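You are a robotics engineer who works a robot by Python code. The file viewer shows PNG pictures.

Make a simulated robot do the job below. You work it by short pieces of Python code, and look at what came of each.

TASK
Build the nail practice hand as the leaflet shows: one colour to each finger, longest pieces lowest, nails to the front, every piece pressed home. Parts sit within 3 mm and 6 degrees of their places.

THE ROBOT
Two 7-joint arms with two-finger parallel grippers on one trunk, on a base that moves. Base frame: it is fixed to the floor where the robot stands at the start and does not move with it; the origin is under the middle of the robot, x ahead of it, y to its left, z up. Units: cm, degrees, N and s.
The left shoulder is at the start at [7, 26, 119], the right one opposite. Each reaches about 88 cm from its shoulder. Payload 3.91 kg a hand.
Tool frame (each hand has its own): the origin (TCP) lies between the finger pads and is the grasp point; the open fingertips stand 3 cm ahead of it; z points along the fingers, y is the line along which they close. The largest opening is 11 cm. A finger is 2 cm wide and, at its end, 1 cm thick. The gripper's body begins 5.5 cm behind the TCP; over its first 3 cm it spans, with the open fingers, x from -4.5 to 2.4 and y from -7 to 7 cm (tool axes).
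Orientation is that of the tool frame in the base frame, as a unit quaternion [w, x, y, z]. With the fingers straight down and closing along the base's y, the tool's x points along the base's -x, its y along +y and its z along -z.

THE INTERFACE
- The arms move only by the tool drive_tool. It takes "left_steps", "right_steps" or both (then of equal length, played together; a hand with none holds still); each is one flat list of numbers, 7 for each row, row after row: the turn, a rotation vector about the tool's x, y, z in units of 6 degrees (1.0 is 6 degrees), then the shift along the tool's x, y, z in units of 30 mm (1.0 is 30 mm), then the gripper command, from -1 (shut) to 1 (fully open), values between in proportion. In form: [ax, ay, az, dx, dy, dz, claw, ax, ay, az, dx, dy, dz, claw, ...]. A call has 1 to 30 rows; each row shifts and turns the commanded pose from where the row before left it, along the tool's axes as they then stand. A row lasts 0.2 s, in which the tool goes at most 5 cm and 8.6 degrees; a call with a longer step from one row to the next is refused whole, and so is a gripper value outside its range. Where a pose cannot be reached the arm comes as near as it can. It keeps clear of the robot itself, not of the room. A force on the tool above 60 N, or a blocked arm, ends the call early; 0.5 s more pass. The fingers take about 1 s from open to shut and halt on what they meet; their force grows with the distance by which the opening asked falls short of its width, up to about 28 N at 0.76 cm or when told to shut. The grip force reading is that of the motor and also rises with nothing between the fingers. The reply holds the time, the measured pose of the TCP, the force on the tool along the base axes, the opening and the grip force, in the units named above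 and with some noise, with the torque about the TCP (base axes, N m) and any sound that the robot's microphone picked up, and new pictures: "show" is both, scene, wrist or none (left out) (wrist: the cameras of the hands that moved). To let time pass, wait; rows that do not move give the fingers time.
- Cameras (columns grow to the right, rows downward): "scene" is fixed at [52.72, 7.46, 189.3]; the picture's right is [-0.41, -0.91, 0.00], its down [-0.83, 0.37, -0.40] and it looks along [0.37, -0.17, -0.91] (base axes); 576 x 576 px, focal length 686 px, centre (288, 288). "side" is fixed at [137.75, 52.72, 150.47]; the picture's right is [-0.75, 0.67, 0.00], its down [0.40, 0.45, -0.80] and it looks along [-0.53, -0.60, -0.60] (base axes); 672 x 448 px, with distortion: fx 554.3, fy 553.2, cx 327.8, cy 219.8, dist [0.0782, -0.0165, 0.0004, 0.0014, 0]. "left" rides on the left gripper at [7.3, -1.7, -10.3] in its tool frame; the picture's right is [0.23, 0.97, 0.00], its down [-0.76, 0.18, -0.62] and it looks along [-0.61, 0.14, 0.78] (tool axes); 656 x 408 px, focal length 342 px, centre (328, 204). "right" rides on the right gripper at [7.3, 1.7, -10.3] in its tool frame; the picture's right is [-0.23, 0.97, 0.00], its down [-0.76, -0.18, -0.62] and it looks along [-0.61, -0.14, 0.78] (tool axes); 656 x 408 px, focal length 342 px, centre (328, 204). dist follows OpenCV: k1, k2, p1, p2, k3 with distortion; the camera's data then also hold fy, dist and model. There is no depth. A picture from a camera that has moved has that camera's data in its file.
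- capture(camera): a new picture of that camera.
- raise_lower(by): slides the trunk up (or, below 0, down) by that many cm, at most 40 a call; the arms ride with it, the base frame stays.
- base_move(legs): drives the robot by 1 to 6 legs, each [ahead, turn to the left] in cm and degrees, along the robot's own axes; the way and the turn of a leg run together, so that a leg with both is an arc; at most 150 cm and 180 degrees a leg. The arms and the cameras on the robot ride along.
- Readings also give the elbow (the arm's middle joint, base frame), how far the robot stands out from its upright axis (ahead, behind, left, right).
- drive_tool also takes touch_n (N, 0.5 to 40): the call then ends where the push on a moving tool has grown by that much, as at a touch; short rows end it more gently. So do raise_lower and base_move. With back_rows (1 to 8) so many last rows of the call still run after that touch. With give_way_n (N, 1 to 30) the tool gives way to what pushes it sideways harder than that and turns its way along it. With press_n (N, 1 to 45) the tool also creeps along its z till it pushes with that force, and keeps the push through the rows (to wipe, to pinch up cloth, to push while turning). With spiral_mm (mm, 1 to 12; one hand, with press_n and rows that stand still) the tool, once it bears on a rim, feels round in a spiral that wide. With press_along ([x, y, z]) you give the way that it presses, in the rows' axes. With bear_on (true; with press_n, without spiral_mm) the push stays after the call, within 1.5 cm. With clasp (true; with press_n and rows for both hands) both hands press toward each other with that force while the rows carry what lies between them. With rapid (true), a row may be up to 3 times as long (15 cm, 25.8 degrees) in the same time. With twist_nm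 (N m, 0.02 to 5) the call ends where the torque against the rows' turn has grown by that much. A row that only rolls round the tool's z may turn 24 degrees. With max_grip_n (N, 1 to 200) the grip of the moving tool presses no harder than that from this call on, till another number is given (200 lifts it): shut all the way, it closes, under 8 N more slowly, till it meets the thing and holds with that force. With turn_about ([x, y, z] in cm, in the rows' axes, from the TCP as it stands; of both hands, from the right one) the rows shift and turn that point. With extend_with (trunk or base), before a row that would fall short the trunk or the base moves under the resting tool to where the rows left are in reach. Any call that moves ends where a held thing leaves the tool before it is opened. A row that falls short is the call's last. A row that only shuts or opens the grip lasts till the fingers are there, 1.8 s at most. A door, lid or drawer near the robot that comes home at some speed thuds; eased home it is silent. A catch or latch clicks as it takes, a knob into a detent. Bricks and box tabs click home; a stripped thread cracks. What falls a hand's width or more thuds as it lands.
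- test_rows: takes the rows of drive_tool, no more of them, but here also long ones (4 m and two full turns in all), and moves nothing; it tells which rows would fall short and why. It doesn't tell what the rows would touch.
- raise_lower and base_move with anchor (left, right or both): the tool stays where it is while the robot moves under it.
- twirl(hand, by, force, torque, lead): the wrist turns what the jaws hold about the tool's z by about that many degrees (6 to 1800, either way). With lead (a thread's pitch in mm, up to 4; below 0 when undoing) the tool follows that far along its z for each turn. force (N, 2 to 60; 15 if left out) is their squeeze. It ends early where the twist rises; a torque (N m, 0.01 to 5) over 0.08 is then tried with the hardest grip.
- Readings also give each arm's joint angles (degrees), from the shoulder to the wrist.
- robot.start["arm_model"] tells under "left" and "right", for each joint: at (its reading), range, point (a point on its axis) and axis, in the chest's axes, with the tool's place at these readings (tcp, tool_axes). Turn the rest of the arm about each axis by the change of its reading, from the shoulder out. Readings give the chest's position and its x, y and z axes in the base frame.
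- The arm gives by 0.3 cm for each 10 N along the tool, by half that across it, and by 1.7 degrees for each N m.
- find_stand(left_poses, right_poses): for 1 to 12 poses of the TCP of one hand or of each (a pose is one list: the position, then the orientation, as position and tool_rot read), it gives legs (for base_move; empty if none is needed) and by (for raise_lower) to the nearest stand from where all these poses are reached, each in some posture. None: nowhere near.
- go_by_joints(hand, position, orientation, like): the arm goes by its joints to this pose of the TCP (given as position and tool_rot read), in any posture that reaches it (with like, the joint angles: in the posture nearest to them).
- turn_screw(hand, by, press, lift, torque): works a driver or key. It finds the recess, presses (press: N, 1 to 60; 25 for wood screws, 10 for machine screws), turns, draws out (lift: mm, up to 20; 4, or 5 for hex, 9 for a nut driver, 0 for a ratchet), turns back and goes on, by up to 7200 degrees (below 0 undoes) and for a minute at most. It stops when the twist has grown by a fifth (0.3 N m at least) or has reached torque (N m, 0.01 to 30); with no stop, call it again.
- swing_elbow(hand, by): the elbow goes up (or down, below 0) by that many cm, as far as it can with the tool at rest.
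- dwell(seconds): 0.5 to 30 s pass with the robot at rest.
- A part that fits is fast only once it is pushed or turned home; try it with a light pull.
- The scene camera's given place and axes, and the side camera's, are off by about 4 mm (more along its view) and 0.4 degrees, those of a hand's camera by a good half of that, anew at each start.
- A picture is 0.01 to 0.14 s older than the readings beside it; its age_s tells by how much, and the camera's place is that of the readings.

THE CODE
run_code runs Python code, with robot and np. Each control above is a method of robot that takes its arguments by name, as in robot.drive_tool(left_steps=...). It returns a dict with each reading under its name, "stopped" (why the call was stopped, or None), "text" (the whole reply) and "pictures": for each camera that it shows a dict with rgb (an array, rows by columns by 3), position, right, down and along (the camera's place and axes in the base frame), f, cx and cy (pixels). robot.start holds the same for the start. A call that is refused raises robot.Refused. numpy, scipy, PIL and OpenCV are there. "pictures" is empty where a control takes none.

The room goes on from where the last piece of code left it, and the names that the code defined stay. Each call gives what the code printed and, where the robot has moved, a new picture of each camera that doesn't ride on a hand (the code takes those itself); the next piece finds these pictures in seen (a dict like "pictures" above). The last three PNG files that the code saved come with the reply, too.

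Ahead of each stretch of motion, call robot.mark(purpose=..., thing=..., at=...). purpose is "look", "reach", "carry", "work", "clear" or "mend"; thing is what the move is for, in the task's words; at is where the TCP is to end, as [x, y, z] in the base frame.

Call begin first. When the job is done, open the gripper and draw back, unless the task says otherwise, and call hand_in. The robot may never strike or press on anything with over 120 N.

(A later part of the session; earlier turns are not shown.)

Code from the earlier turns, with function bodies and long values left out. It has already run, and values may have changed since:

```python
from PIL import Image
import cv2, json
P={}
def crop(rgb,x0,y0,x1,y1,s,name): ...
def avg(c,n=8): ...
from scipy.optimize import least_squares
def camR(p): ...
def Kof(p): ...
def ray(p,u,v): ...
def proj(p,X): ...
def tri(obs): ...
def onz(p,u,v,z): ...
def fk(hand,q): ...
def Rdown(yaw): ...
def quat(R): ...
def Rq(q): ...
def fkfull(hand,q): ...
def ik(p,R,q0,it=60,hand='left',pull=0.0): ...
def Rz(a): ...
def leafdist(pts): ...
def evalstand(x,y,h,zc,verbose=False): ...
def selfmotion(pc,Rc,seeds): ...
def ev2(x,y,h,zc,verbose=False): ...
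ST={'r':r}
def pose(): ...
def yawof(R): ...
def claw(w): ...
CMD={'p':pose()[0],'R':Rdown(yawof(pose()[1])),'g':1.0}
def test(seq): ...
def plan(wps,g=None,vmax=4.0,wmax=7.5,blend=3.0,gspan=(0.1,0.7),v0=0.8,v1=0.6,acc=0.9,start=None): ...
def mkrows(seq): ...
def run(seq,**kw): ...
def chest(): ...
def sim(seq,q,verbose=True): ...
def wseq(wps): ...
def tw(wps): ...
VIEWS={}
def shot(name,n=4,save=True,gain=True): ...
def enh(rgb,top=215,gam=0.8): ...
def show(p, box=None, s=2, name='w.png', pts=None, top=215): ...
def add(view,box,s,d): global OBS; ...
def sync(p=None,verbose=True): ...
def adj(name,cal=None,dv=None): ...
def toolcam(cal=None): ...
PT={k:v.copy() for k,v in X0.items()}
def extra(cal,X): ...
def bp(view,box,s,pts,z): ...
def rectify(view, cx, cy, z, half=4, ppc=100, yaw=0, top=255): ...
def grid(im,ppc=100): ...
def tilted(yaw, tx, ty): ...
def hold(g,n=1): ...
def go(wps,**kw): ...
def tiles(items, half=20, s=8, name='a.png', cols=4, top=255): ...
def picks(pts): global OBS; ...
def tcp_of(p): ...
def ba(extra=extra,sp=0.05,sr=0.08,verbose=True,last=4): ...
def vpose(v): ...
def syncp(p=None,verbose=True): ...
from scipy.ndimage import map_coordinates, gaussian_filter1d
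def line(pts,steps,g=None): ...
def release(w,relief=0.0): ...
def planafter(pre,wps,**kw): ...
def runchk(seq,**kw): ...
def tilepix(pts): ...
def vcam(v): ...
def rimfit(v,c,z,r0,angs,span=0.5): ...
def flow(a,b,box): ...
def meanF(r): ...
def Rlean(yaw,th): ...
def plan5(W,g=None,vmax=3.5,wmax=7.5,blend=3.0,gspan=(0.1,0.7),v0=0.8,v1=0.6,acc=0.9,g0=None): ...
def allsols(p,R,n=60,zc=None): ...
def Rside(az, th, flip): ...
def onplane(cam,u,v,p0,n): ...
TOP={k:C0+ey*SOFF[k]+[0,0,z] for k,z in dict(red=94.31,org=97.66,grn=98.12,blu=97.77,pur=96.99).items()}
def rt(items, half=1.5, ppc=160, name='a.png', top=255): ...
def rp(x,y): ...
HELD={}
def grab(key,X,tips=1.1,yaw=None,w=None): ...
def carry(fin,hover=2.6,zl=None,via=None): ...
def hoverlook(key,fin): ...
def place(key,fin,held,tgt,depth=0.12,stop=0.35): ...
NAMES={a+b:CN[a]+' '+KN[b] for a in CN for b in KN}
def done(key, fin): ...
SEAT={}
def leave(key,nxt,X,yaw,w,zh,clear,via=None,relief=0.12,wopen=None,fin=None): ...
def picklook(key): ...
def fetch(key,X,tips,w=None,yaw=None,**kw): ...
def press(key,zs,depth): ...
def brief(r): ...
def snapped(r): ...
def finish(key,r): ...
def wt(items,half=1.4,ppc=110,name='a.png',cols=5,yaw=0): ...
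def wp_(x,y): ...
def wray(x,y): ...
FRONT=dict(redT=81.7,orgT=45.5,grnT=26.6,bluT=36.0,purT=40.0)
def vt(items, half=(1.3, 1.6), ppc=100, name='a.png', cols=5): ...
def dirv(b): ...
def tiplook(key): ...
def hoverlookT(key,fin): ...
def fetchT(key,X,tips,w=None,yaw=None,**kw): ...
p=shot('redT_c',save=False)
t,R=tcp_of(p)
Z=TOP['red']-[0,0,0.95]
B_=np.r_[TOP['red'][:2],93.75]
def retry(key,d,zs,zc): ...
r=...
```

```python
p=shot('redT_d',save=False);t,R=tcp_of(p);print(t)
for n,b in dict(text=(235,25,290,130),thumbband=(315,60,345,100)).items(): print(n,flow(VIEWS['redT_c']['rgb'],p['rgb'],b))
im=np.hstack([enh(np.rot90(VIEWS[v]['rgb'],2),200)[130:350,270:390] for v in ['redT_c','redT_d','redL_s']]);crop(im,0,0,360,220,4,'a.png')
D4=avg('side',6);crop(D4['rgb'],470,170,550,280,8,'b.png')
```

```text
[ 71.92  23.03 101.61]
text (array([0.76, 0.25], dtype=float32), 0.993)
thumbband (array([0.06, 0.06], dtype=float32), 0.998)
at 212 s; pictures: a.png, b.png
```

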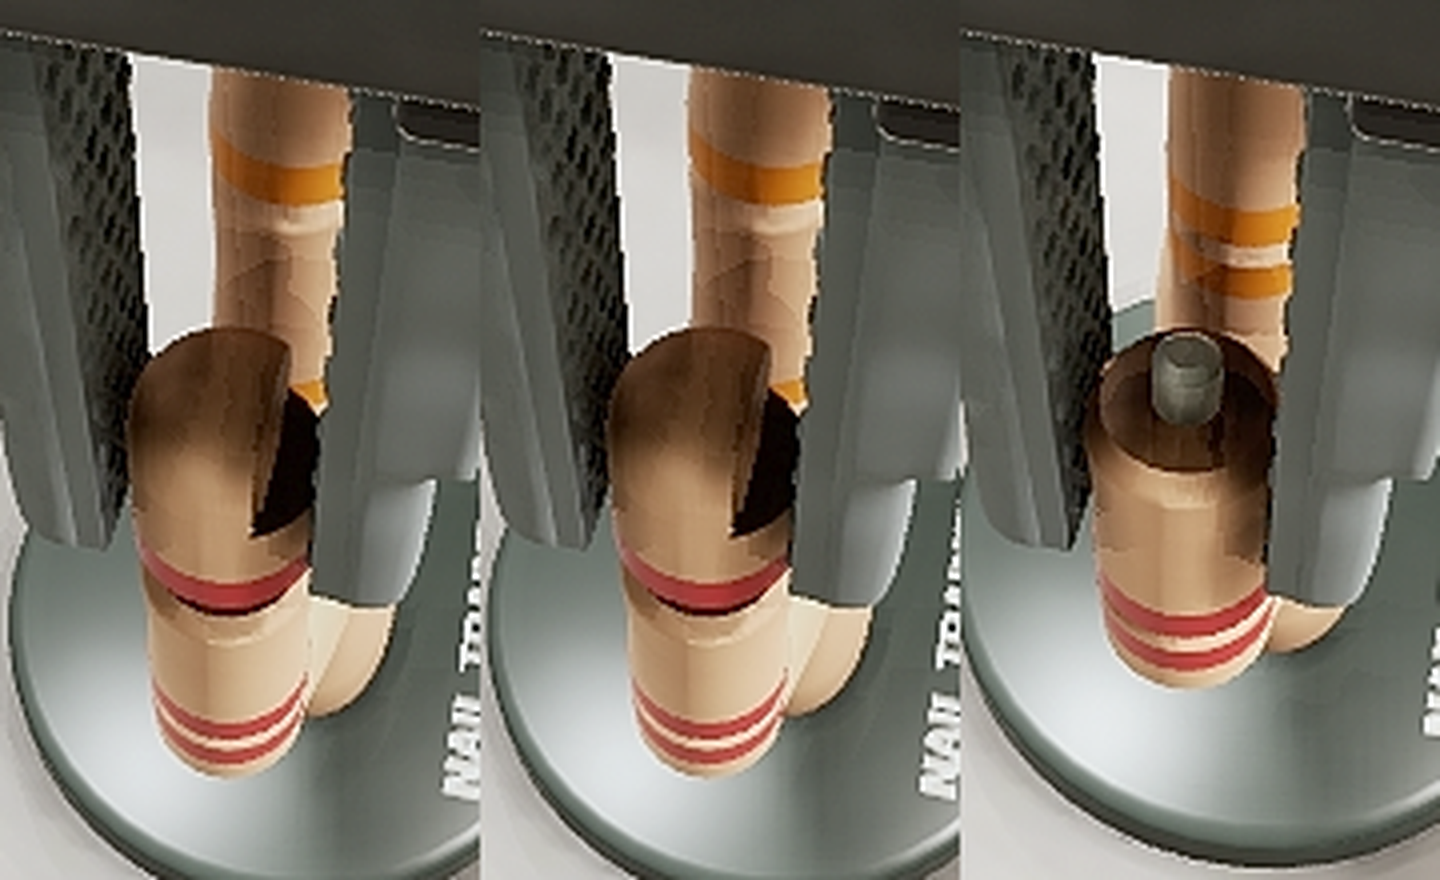

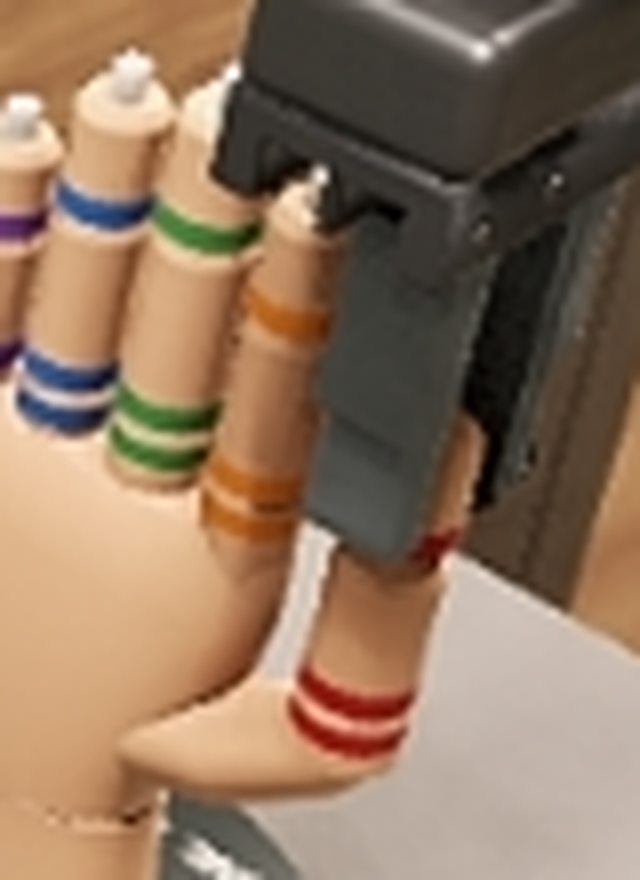

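```python
def cscore(rgb,col):
    f=rgb.astype(float)+4;s=f.sum(2);r_,g_,b_=f[...,0]/s,f[...,1]/s,f[...,2]/s
    return dict(red=r_-g_,grn=g_-r_,blu=b_-r_,pur=b_-g_,org=r_-b_)[col]
def bandfit(cam,c,z,col,r0=1.05,amax=55,inner=True,fixr=None):
    g=cscore(cam['rgb'],col);d0=np.array(cam['position'][:2])-c[:2];a0=np.arctan2(d0[1],d0[0]);P_=[]
    for a in np.radians(np.arange(-amax,amax+1,3))+a0:
        d=np.array([np.cos(a),np.sin(a)]);rr=np.arange(r0-0.25,r0+0.25,0.005)
        X=np.c_[c[:2]+rr[:,None]*d,np.full(len(rr),z)];uv=proj(cam,X)-0.5
        pr=gaussian_filter1d(map_coordinates(g,[uv[:,1],uv[:,0]],order=1),5,order=1)*(1 if inner else -1);i=np.argmax(pr)
        if 3<i<len(rr)-4: P_.append(X[i,:2])
    P_=np.array(P_)
    s=least_squares(lambda x:np.linalg.norm(P_-x[:2],axis=1)-(fixr or x[2]),[*c[:2],r0],loss='cauchy',f_scale=0.02)
    return s.x,len(P_),round(float(np.median(abs(s.fun))),3)
for v in ['redT_h','redT_c','redT_d','redL_s']:
    t,R=tcp_of(VIEWS[v]);cam=toolcam()|{'rgb':VIEWS[v]['rgb']}
    zt=t[2]-(93.7+0.5)
    f1=bandfit(cam,np.array([-0.05,0,0]),zt,'red',fixr=1.1)
    f2=bandfit(cam,np.array([-0.1,0,0]),3.8-0.5,'red',fixr=1.1) if v!='redL_s' else None
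    print(v,'thumb band',f1,'held band',f2)
```

```text
redT_h thumb band (array([-0.11,  0.09,  1.05]), 37, 0.007) held band (array([-0.14,  0.01,  1.05]), 37, 0.005)
redT_c thumb band (array([-0.16,  0.01,  1.05]), 37, 0.006) held band (array([-0.14,  0.01,  1.05]), 36, 0.004)
redT_d thumb band (array([-0.17,  0.02,  1.05]), 37, 0.004) held band (array([-0.14,  0.01,  1.05]), 37, 0.004)
redL_s thumb band (array([-0.11,  0.02,  1.05]), 37, 0.005) held band None
at 212 s; pictures: none, as the robot has not moved
```

```python
CMD['p']=np.array([CMD['p'][0],CMD['p'][1],101.61]);x,y,z=CMD['p']
seq=line([(x+0.03,y-0.06,z-0.28)],[2]);seq+=[seq[-1]]*3
r=run(seq);print(meanF(r),r['left_wrist_torque'])
v='redT_e';p=shot(v,save=False);t,R=tcp_of(p);cam=toolcam()|{'rgb':p['rgb']};print(t)
print(bandfit(cam,np.array([-0.05,0,0]),t[2]-94.2,'red',fixr=1.1),bandfit(cam,np.array([-0.1,0,0]),3.3,'red',fixr=1.1))
im=np.rot90(P['right']['rgb'],0);crop(np.array(Image.open('right0.png'))[::-1,::-1],330,135,420,210,10,'a.png')
```

```text
t 212.7 [71.88, 23.05, 101.65] yaw 87.7 tilt [0.08 0.08] F [0.7, 2.7, 5.8] w 2.11  
['left_mean force: [0.4, 2.37, 5.99]'] [0.08, -0.03, -0.02]
[ 71.84  23.06 101.65]
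(array([-0.19,  0.02,  1.05]), 37, 0.006) (array([-0.14,  0.01,  1.05]), 37, 0.004)
at 213 s; pictures: scene, side, a.png
```

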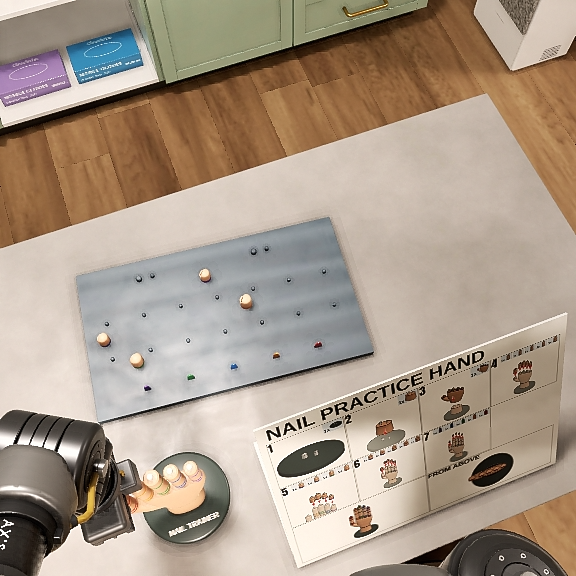

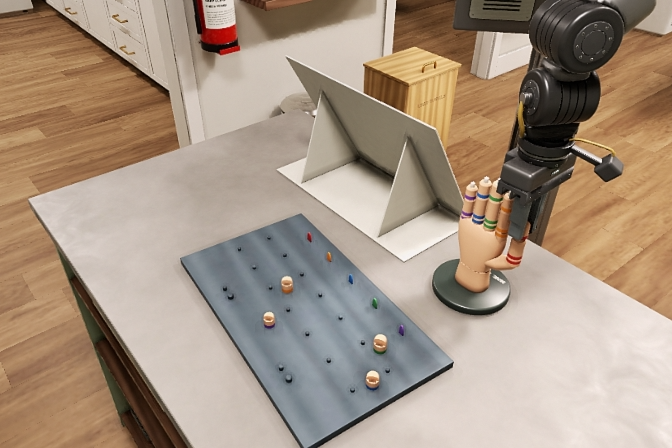

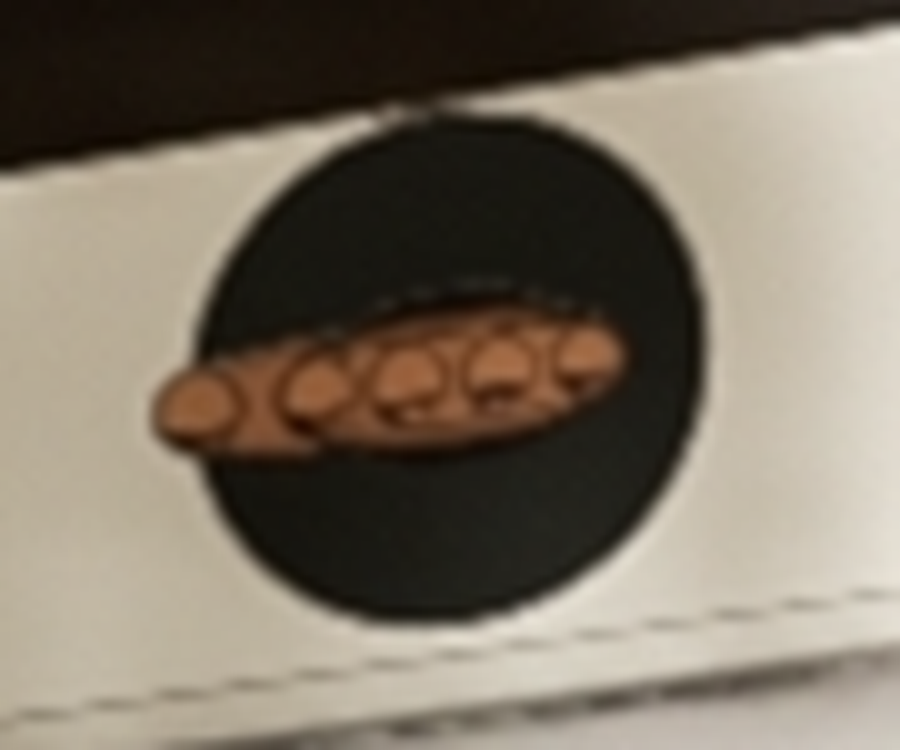

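```python
def probe(key,d,zc,zs):
    x,y,z=CMD['p']
    robot.mark(purpose='mend',thing=NAMES[key]+' onto its peg',at=[float(x+d[0]),float(y+d[1]),float(zs)])
    seq=line([(x,y,zc+0.3),(x+d[0],y+d[1],zc+0.3),(x+d[0],y+d[1],zs+0.3)],[2,1,4]);seq+=[seq[-1]]
    return run(seq,touch_n=3.5)
r=probe('redT',(0.0,0.16),101.61,100.93)
v='redT_f';p=shot(v,save=False);t,R=tcp_of(p);cam=toolcam()|{'rgb':p['rgb']};print(t)
print(bandfit(cam,np.array([-0.2,0,0]),t[2]-94.2,'red',fixr=1.1),bandfit(cam,np.array([-0.1,0,0]),3.3,'red',fixr=1.1))
```

```text
t 214.7 [71.92, 23.07, 101.54] yaw 87.7 tilt [-0.   -0.16] F [-0.5, -0.9, -0.5] w 2.11 STOP stopped in row 7 (left hand): the force on the tool changed  
[ 71.92  23.06 101.56]
(array([-0.18,  0.02,  1.05]), 37, 0.004) (array([-0.14,  0.01,  1.05]), 37, 0.003)
at 215 s; pictures: scene, side
```

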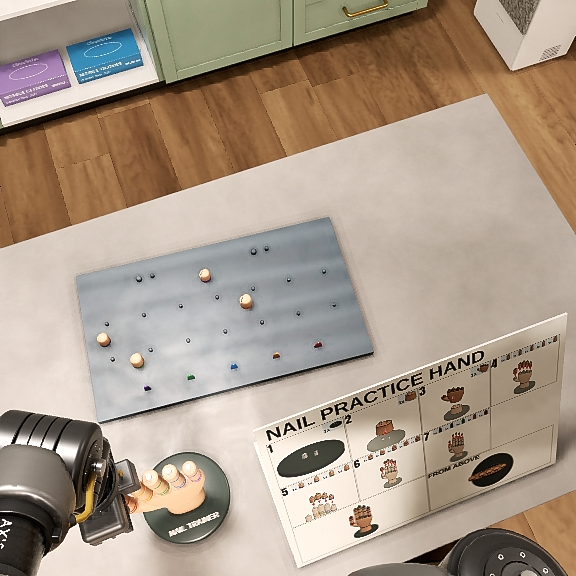

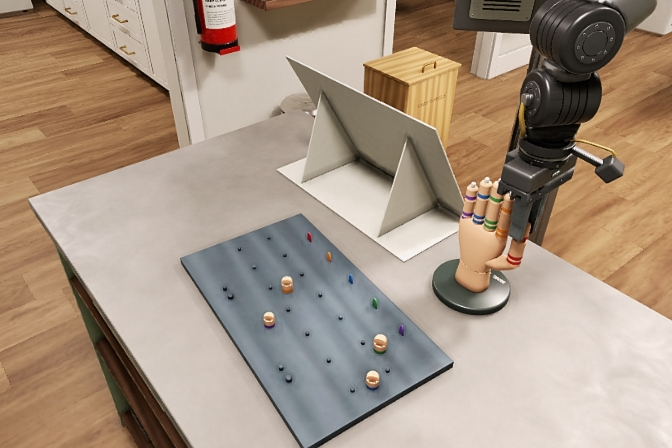

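```python
it=[]
for k in ['redL','purM','bluM','grnM','orgM','purL','bluL','grnL','orgL']:
    v=k+'_g';t,R=tcp_of(VIEWS[v]);it.append((v,k,t+R@[0,0,SEAT[k]['top']+0.15]))
it+=[('pL1','redL',PT['redL']),('redL_a','redL',PT['redL']),('grnL_a','redL',PT['redL']),('w4','grnM',PT['grnM']),('pL1','purM',PT['purM']),('bluM_a','orgM',PT['orgM'])]
T=[]
for v,k,X in it:
    u,w=proj(vcam(v),X)[0];u,w=656-u,408-w;h=18
    a=np.rot90(VIEWS[v]['rgb'],2);im=np.array(Image.fromarray(a).crop((int(u)-h,int(w)-h,int(u)+h,int(w)+h))).astype(float)
    lo,hi=np.percentile(im[8:28,8:28],[2,99]);im=np.clip((im-lo)/(hi-lo),0,1)**0.9*255
    im=np.array(Image.fromarray(im.astype(np.uint8)).resize((288,288),Image.BICUBIC));cv2.putText(im,v+':'+k,(3,14),cv2.FONT_HERSHEY_SIMPLEX,0.5,(0,255,255),1);T.append(im)
Image.fromarray(np.vstack([np.hstack(T[i:i+5]) for i in (0,5,10)])).save('a.png')
```

```text
at 215 s; pictures: a.png
```

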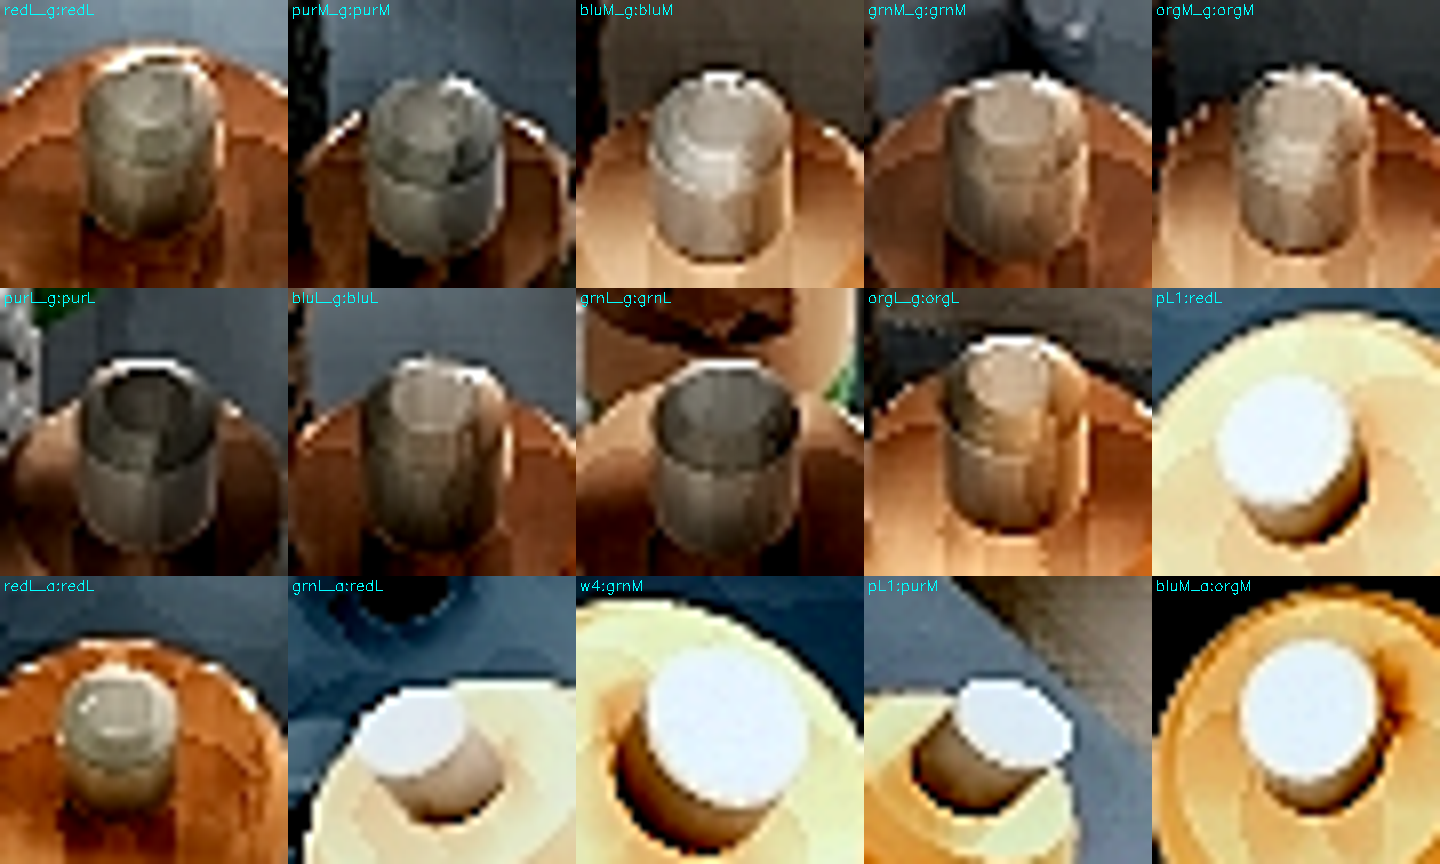

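```python
for v in ['redT_d','redT_e','redT_f']:
    print(v,[ (n,flow(VIEWS['redT_c']['rgb'],VIEWS[v]['rgb'],b)[0]) for n,b in dict(text=(235,25,290,130),thumb=(315,60,345,100),index=(305,215,335,265),tip=(310,110,350,180)).items()])
for v in ['redT_h','redT_c','redT_d','redT_e','redT_f','redL_s']:
    f=rimfit(v,np.array([71.6,16.5]),83.3,6.5,range(0,360,4));print(v,vpose(v)[0][:2]-f[0][:2],vpose(v)[0][2],f[0][2])
```

```text
redT_d [('text', array([0.76, 0.25], dtype=float32)), ('thumb', array([0.06, 0.06], dtype=float32)), ('index', array([0.37, 0.13], dtype=float32)), ('tip', array([-0.02,  0.03], dtype=float32))]
redT_e [('text', array([0.34, 0.81], dtype=float32)), ('thumb', array([-0.17,  0.3 ], dtype=float32)), ('index', array([0.74, 0.17], dtype=float32)), ('tip', array([0.01, 0.04], dtype=float32))]
redT_f [('text', array([0.5 , 1.45], dtype=float32)), ('thumb', array([-0.44,  0.65], dtype=float32)), ('index', array([0.65, 0.2 ], dtype=float32)), ('tip', array([-0.  ,  0.02], dtype=float32))]
redT_h [0.29 6.26] 104.15423796242669 6.564015924153398
redT_c [0.37 6.2 ] 101.58590085403604 6.5597008348372
redT_d [0.35 6.25] 101.60828939990392 6.53309336817927
redT_e [0.31 6.24] 101.64861574048469 6.567271201666237
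redT_f [0.3  6.35] 101.55534029499876 6.5405134415998125
redL_s [0.39 6.23] 98.2628181943999 6.584189815364132
at 215 s; pictures: none, as the robot has not moved
```

```python
CMD['p']=np.array([CMD['p'][0],CMD['p'][1],101.58]);x,y,z=CMD['p']
robot.mark(purpose='work',thing='press the red fingertip home',at=[float(x),float(y),100.9])
seq=line([(x+0.03,y-0.01,z-0.48)],[3]);seq+=[seq[-1]]*3
r=run(seq);print(meanF(r),r['left_wrist_torque'])
v='redT_g2';p=shot(v,save=False);t,R=tcp_of(p);cam=toolcam()|{'rgb':p['rgb']};print(t)
print(bandfit(cam,np.array([-0.1,0,0]),t[2]-94.2,'red',fixr=1.1),bandfit(cam,np.array([-0.1,0,0]),3.3,'red',fixr=1.1))
```

```text
t 216.0 [71.91, 23.16, 101.36] yaw 87.7 tilt [0.   0.16] F [0.4, 1.9, 8.0] w 2.11  
['left_mean force: [0.61, 1.74, 7.27]'] [0.05, -0.01, 0.0]
[ 71.89  23.15 101.46]
(array([-0.19,  0.01,  1.05]), 37, 0.005) (array([-0.14,  0.01,  1.05]), 37, 0.004)
at 216 s; pictures: scene, side
```

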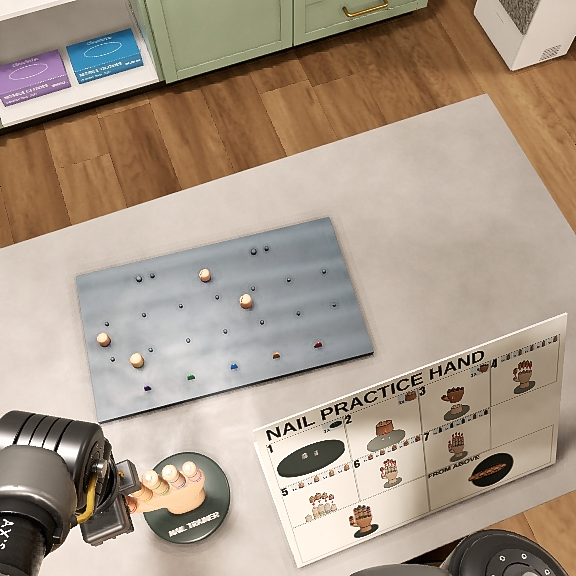

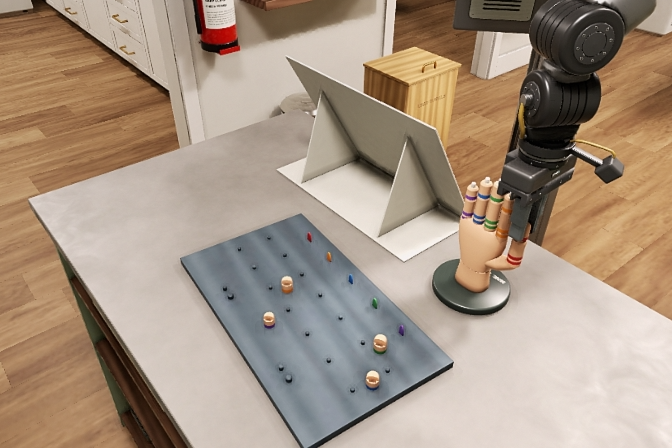

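```python
D6=avg('side',6)
for n,b in dict(thumbband=(505,252,526,270),purple=(460,180,476,222),wrist=(452,274,486,296)).items(): print(n,flow(D4['rgb'],D6['rgb'],b))
for v in ['redT_f','redT_g2']:
    print(v,[ (n,flow(VIEWS['redT_c']['rgb'],VIEWS[v]['rgb'],b)[0]) for n,b in dict(text=(235,25,290,130),thumb=(315,60,345,100),index=(305,215,335,265)).items()])
im=np.hstack([enh(np.rot90(VIEWS[v]['rgb'],2),170)[240:330,295:360] for v in ['redT_c','redT_f','redT_g2']]);crop(im,0,0,195,90,7,'a.png')
```

```text
thumbband (array([0.43, 0.44], dtype=float32), 0.798)
purple (array([0.66, 0.11], dtype=float32), 0.985)
wrist (array([-0.01, -0.04], dtype=float32), 1.0)
redT_f [('text', array([0.5 , 1.45], dtype=float32)), ('thumb', array([-0.44,  0.65], dtype=float32)), ('index', array([0.65, 0.2 ], dtype=float32))]
redT_g2 [('text', array([0.1 , 2.68], dtype=float32)), ('thumb', array([-0.55,  1.62], dtype=float32)), ('index', array([0.68, 0.8 ], dtype=float32))]
at 216 s; pictures: a.png
```

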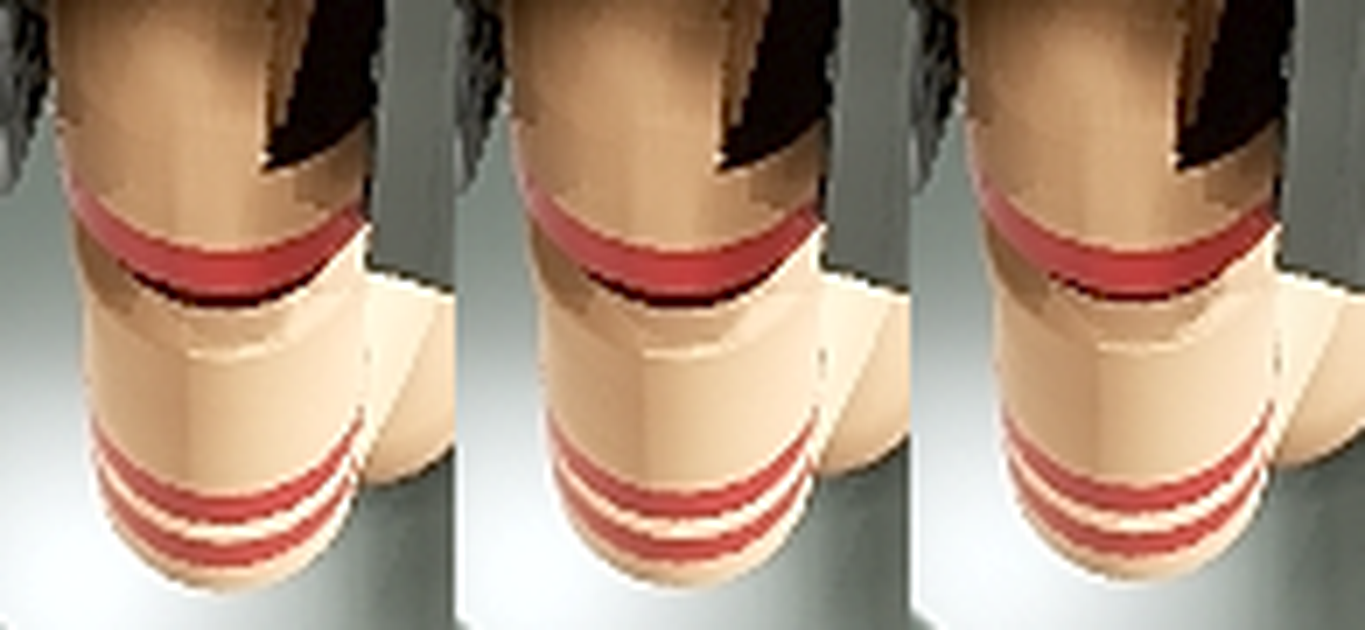

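```python
x,y,z=CMD['p']
seq=line([(x+0.01,y,z-0.35)],[3]);seq+=[seq[-1]]*3
r=run(seq);print(meanF(r),r['left_wrist_torque'])
v='redT_g3';p=shot(v,save=False);t,R=tcp_of(p);print(t)
print(v,[ (n,flow(VIEWS['redT_g2']['rgb'],VIEWS[v]['rgb'],b)[0]) for n,b in dict(text=(235,25,290,130),thumb=(315,60,345,100),index=(305,215,335,265)).items()])
im=np.hstack([enh(np.rot90(VIEWS[v]['rgb'],2),170)[240:330,295:360] for v in ['redT_g2','redT_g3']]);crop(im,0,0,130,90,6,'a.png')
```

```text
t 217.3 [71.8, 23.21, 100.95] yaw 87.7 tilt [0.   0.16] F [0.2, 0.4, 8.2] w 2.11  
['left_mean force: [0.24, 1.29, 7.94]'] [0.05, -0.02, -0.03]
[ 71.82  23.13 101.05]
redT_g3 [('text', array([-0.13,  1.91], dtype=float32)), ('thumb', array([0.54, 2.28], dtype=float32)), ('index', array([0.02, 1.24], dtype=float32))]
at 217 s; pictures: scene, side, a.png
```

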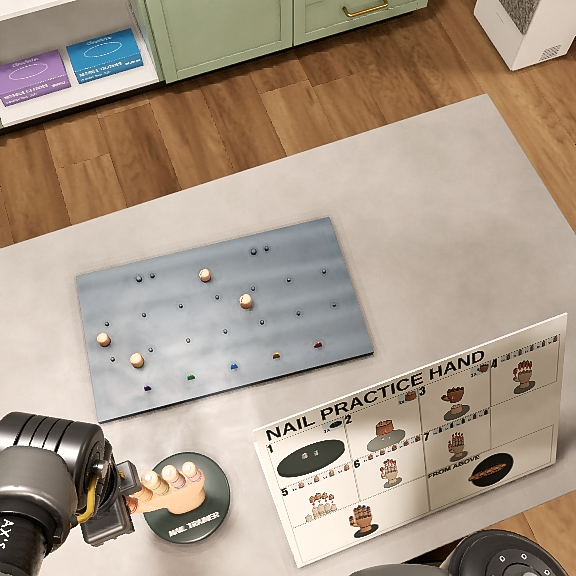

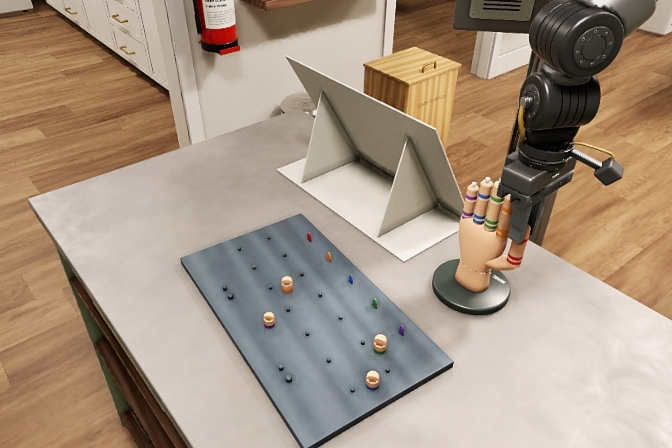

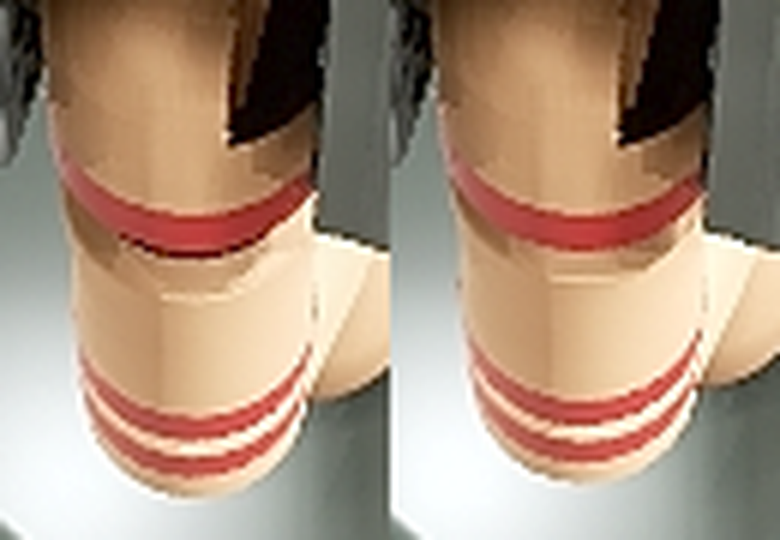

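```python
for i in range(2):
    x,y,z=CMD['p']
    seq=line([(x,y,z-0.25)],[2]);seq+=[seq[-1]]*2
    r=run(seq);print(meanF(r),r['left_wrist_torque'])
    if 'heard' in r['text'] or r['left_mean force'][2]>13: break
v='redT_s';p=shot(v,save=False);t,R=tcp_of(p);print(t)
im=np.hstack([enh(np.rot90(VIEWS[v]['rgb'],2),170)[240:330,295:360] for v in ['redT_g3','redT_s']]);crop(im,0,0,130,90,6,'a.png')
```

```text
t 218.2 [71.75, 23.12, 100.87] yaw 87.7 tilt [0.   0.16] F [0.7, 2.0, 11.3] w 2.11  ['heard: snap']
['left_mean force: [0.73, 2.64, 10.82]', 'heard: snap'] [0.06, -0.04, 0.03]
[ 71.82  23.14 100.88]
at 218 s; pictures: scene, side, a.png
```

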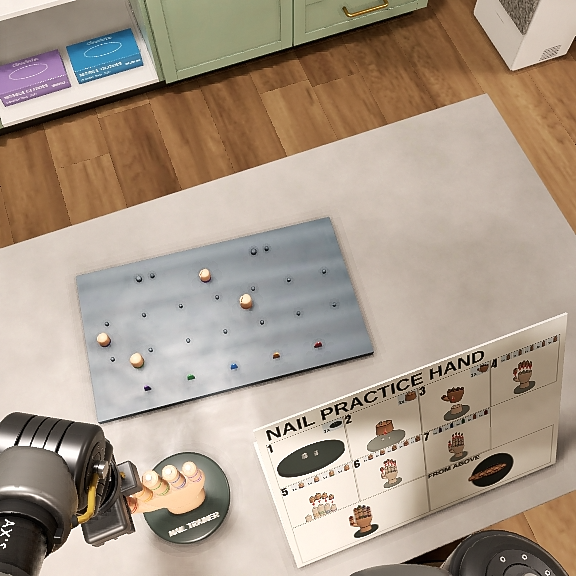

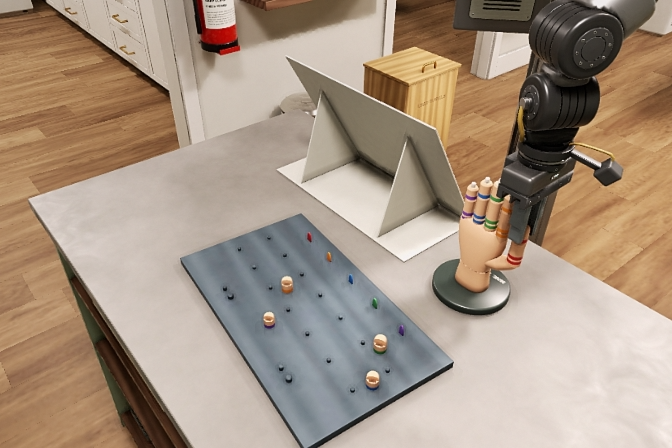

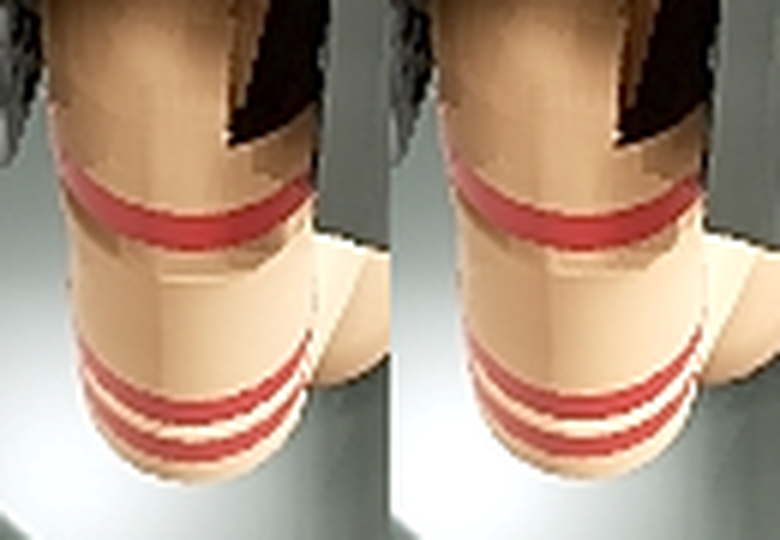

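```python
done('redT','red')
r=leave('redT','purT',PT['purT'],270+FRONT['purT'],3.3,89.8,clear=100.5,relief=0.28,via=(85,23,103,430))
if r: tiplook('purT')
```

```text
new top red [71.88 22.94 98.58] seen axis [71.82 23.15 98.58]
t 218.9 [71.93, 23.09, 100.78] yaw 87.7 tilt [-0.16  0.17] F [-0.3, -0.5, 0.7] w 3.28  
t 224.3 [103.74, 0.9, 89.52] yaw -49.5 tilt [-0.35 -0.22] F [0.2, -0.4, -0.1] w 3.28  
  q [53.9, 70.2, -67.2, 33.0, -74.2, 3.5, -123.8] chest 131.01 elbow [81.3, 3.47, 122.71]
  est [103.79   0.93  89.68] yaw -49.57 tilt [-0.26 -0.05]
at 224 s; pictures: scene, side, a.png, w.png
```

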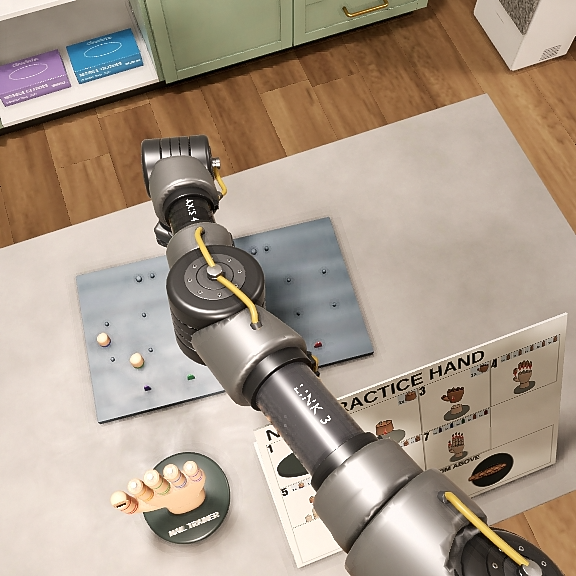

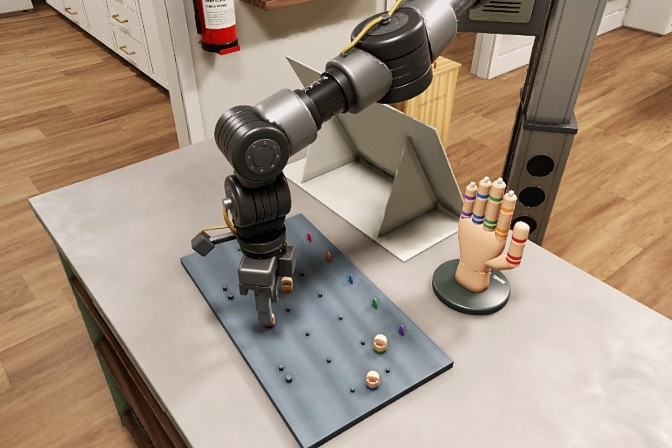

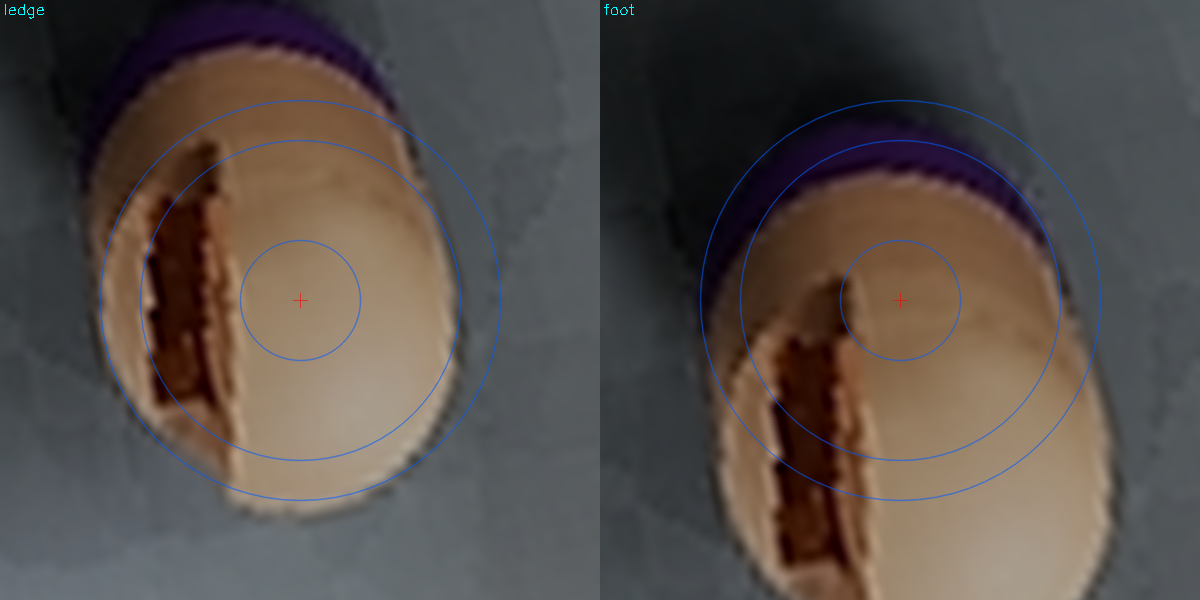

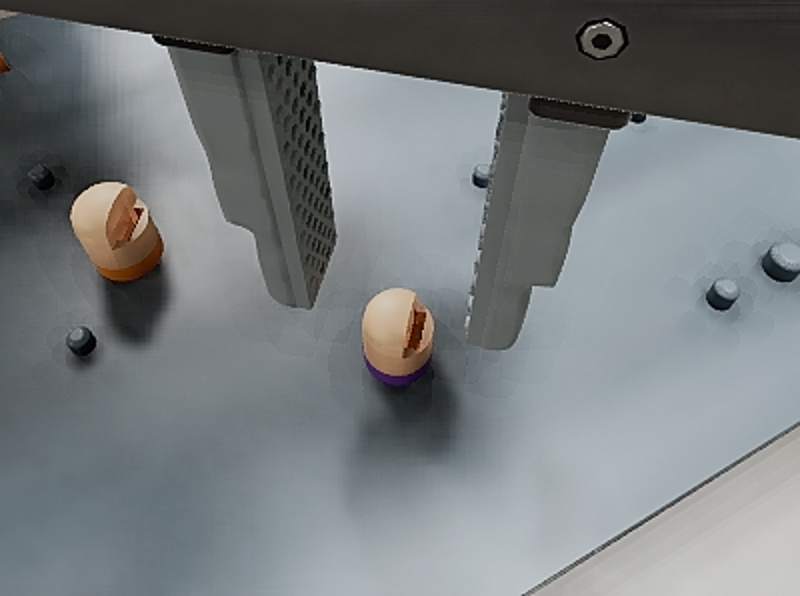

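```python
tiplook('purT'); print(rp(878,297), CMD)
```

```text
[103.78   0.91  83.3 ] {'p': array([103.79,   0.93,  89.68]), 'R': array([[ 0.64, -0.77,  0.  ],
       [-0.77, -0.64,  0.  ],
       [ 0.  , -0.  , -1.  ]]), 'g': np.float64(-0.4), 'yaw': np.float64(310.0)}
at 224 s; pictures: a.png, w.png
```

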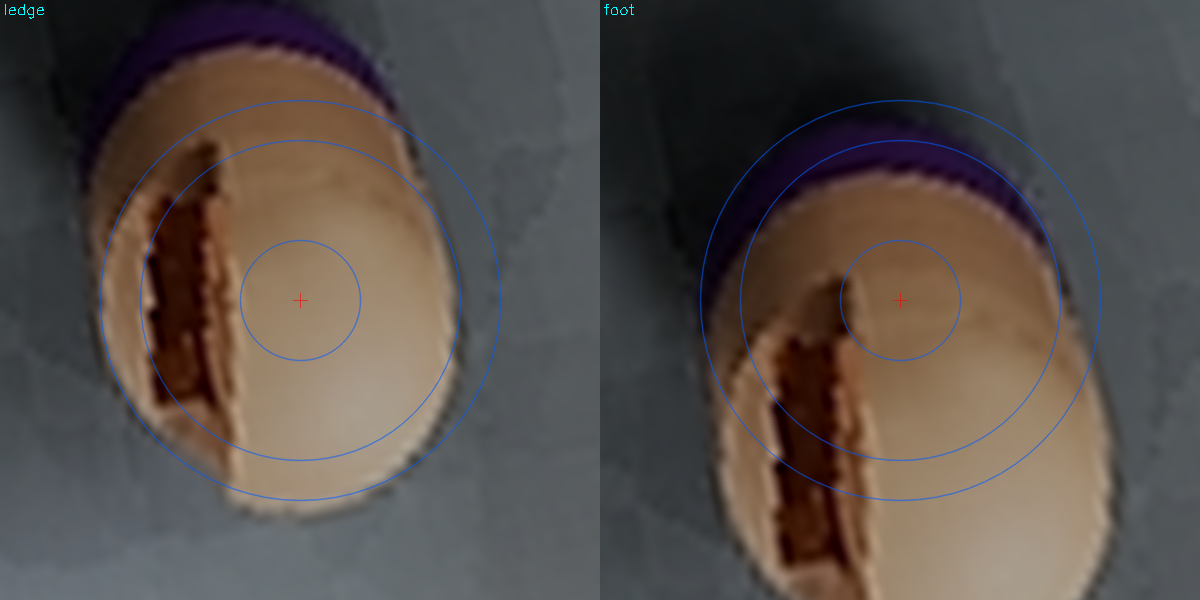

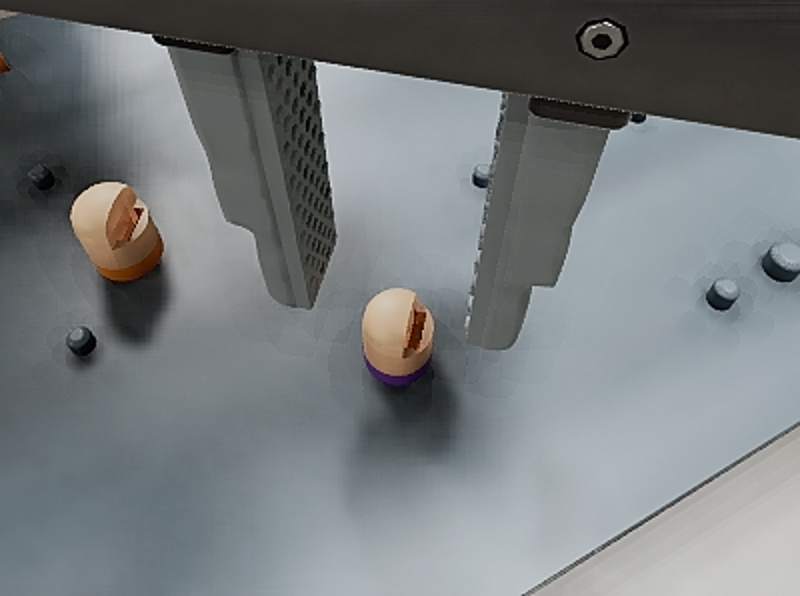

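```python
r=fetchT('purT',rp(878,297),0.78,w=3.0,yaw=310.5,via=(86,13,109,430),zl=92)
```

```text
t 226.0 [103.69, 0.87, 87.21] yaw -49.6 tilt [-0.16  0.2 ] F [-0.1, 0.1, 1.2] w 1.64  
  q [52.3, 66.2, -67.5, 25.9, -71.8, 4.6, -127.2] chest 131.14 elbow [81.27, 1.15, 121.02]
  held {'key': 'purT', 'foot': np.float64(3.840330923934957), 'top': np.float64(2.340330923934957), 'w': 1.64}
t 231.2 [71.37, 12.87, 108.81] yaw 87.9 tilt [-0.   -0.16] F [-0.9, 1.1, -0.5] w 1.64  
  q [60.1, 137.2, -80.5, 136.3, -66.4, 6.7, 55.1] chest 131.09 elbow [55.56, 27.92, 144.27]
  est [ 71.41  12.94 108.85] yaw 87.66 tilt [-0.08 -0.26]
at 231 s; pictures: scene, side, a.png, w.png
```

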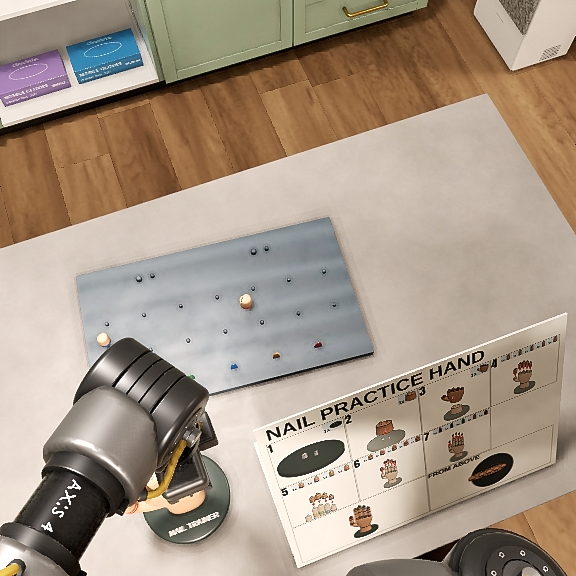

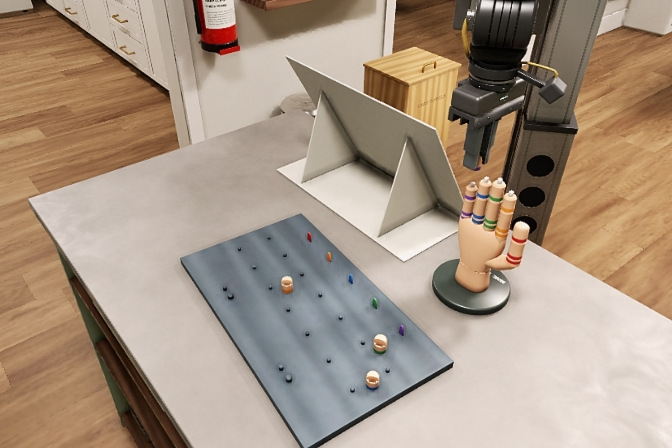

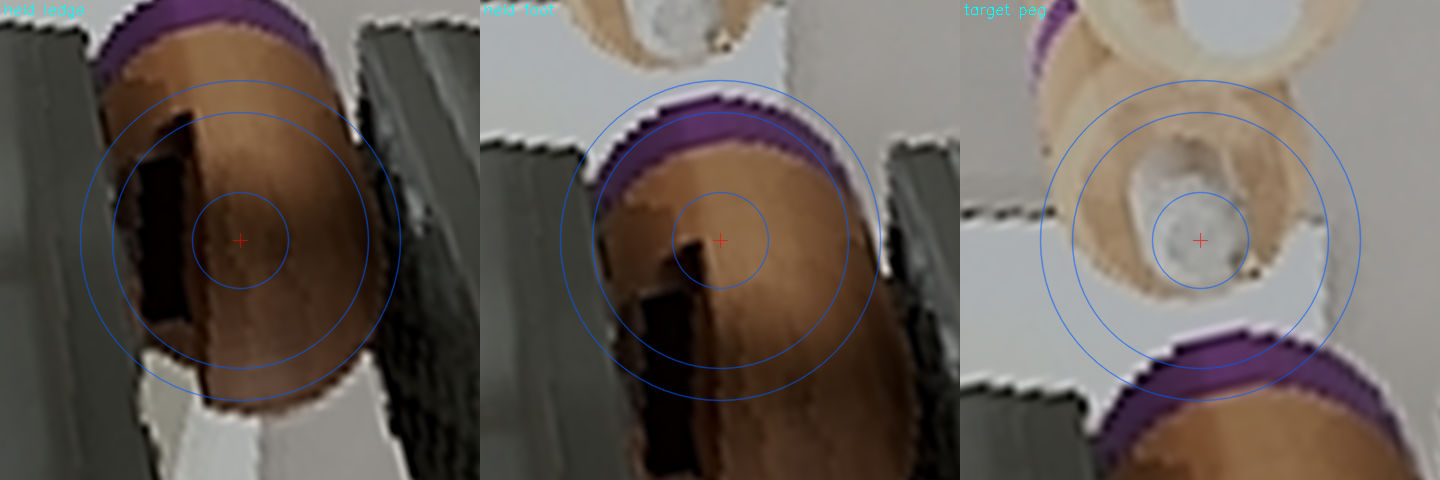

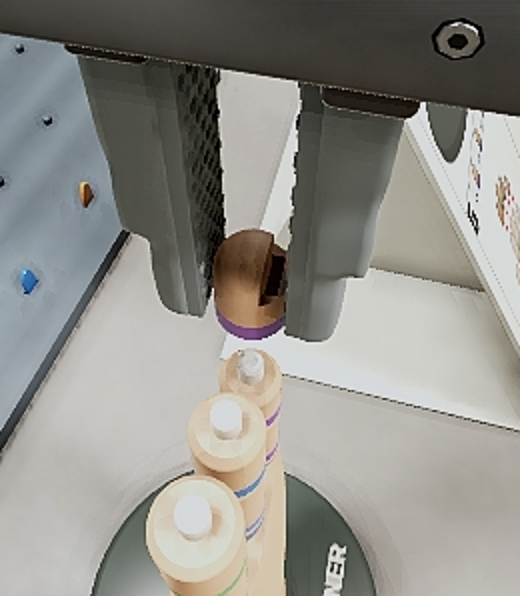

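```python
r=place('purT','pur',rp(247,239),rp(1197,229));print(r['text'] if r['stopped'] else '')
```

```text
goal [71.41 13.18] seat 105.47
t 233.6 [71.52, 13.14, 106.13] yaw 87.9 tilt [-0.17 -0.16] F [-0.1, -1.1, -0.9] w 1.64 STOP stopped in row 9 (left hand): the force on the tool changed  
clock: 233.6
left_position: [71.52, 13.14, 106.13]
left_tool_rot: [0.0, 0.72, 0.694, -0.002]
left_ft_force: [-0.1, -1.1, -0.9]
left_wrist_torque: [-0.03, -0.02, 0.01]
left_gripper_width: 1.64
left_gripper_force: 27.8
left_joint angles: [62.2, 135.1, -86.6, 135.0, -64.4, 2.4, 53.6]
left_elbow: [56.54, 28.57, 142.69]
right_position: [28.23, -52.86, 119.72]
right_tool_rot: [0.0, 0.461, 0.887, 0.001]
right_ft_force: [0.9, -0.2, -1.1]
right_wrist_torque: [0.02, 0.0, -0.02]
right_gripper_width: 11.03
right_gripper_force: 0.1
right_joint angles: [120.4, 25.1, -91.0, 138.4, -76.3, 26.9, -153.7]
right_elbow: [9.47, -68.68, 149.03]
left joints allow a turn about the tool's z of: [220.0, -110.0]
trunk travel left (down, up): [-82.1, 11.9]
robot x, y, heading: [20.21, -14.87, -55.0]
stands out: [45.7, 28.4, 64.2, 45.8]
chest position: [20.18, -15.15, 131.08]
chest axes: [[0.5754, -0.8179, -0.0001], [0.8179, 0.5754, -0.0001], [0.0002, 0.0, 1.0]]
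stopped in row 9 (left hand): the force on the tool changed by as much as was asked; the commanded pose now lies on the row's line, as far along as the tool got
at 234 s; pictures: scene, side
```

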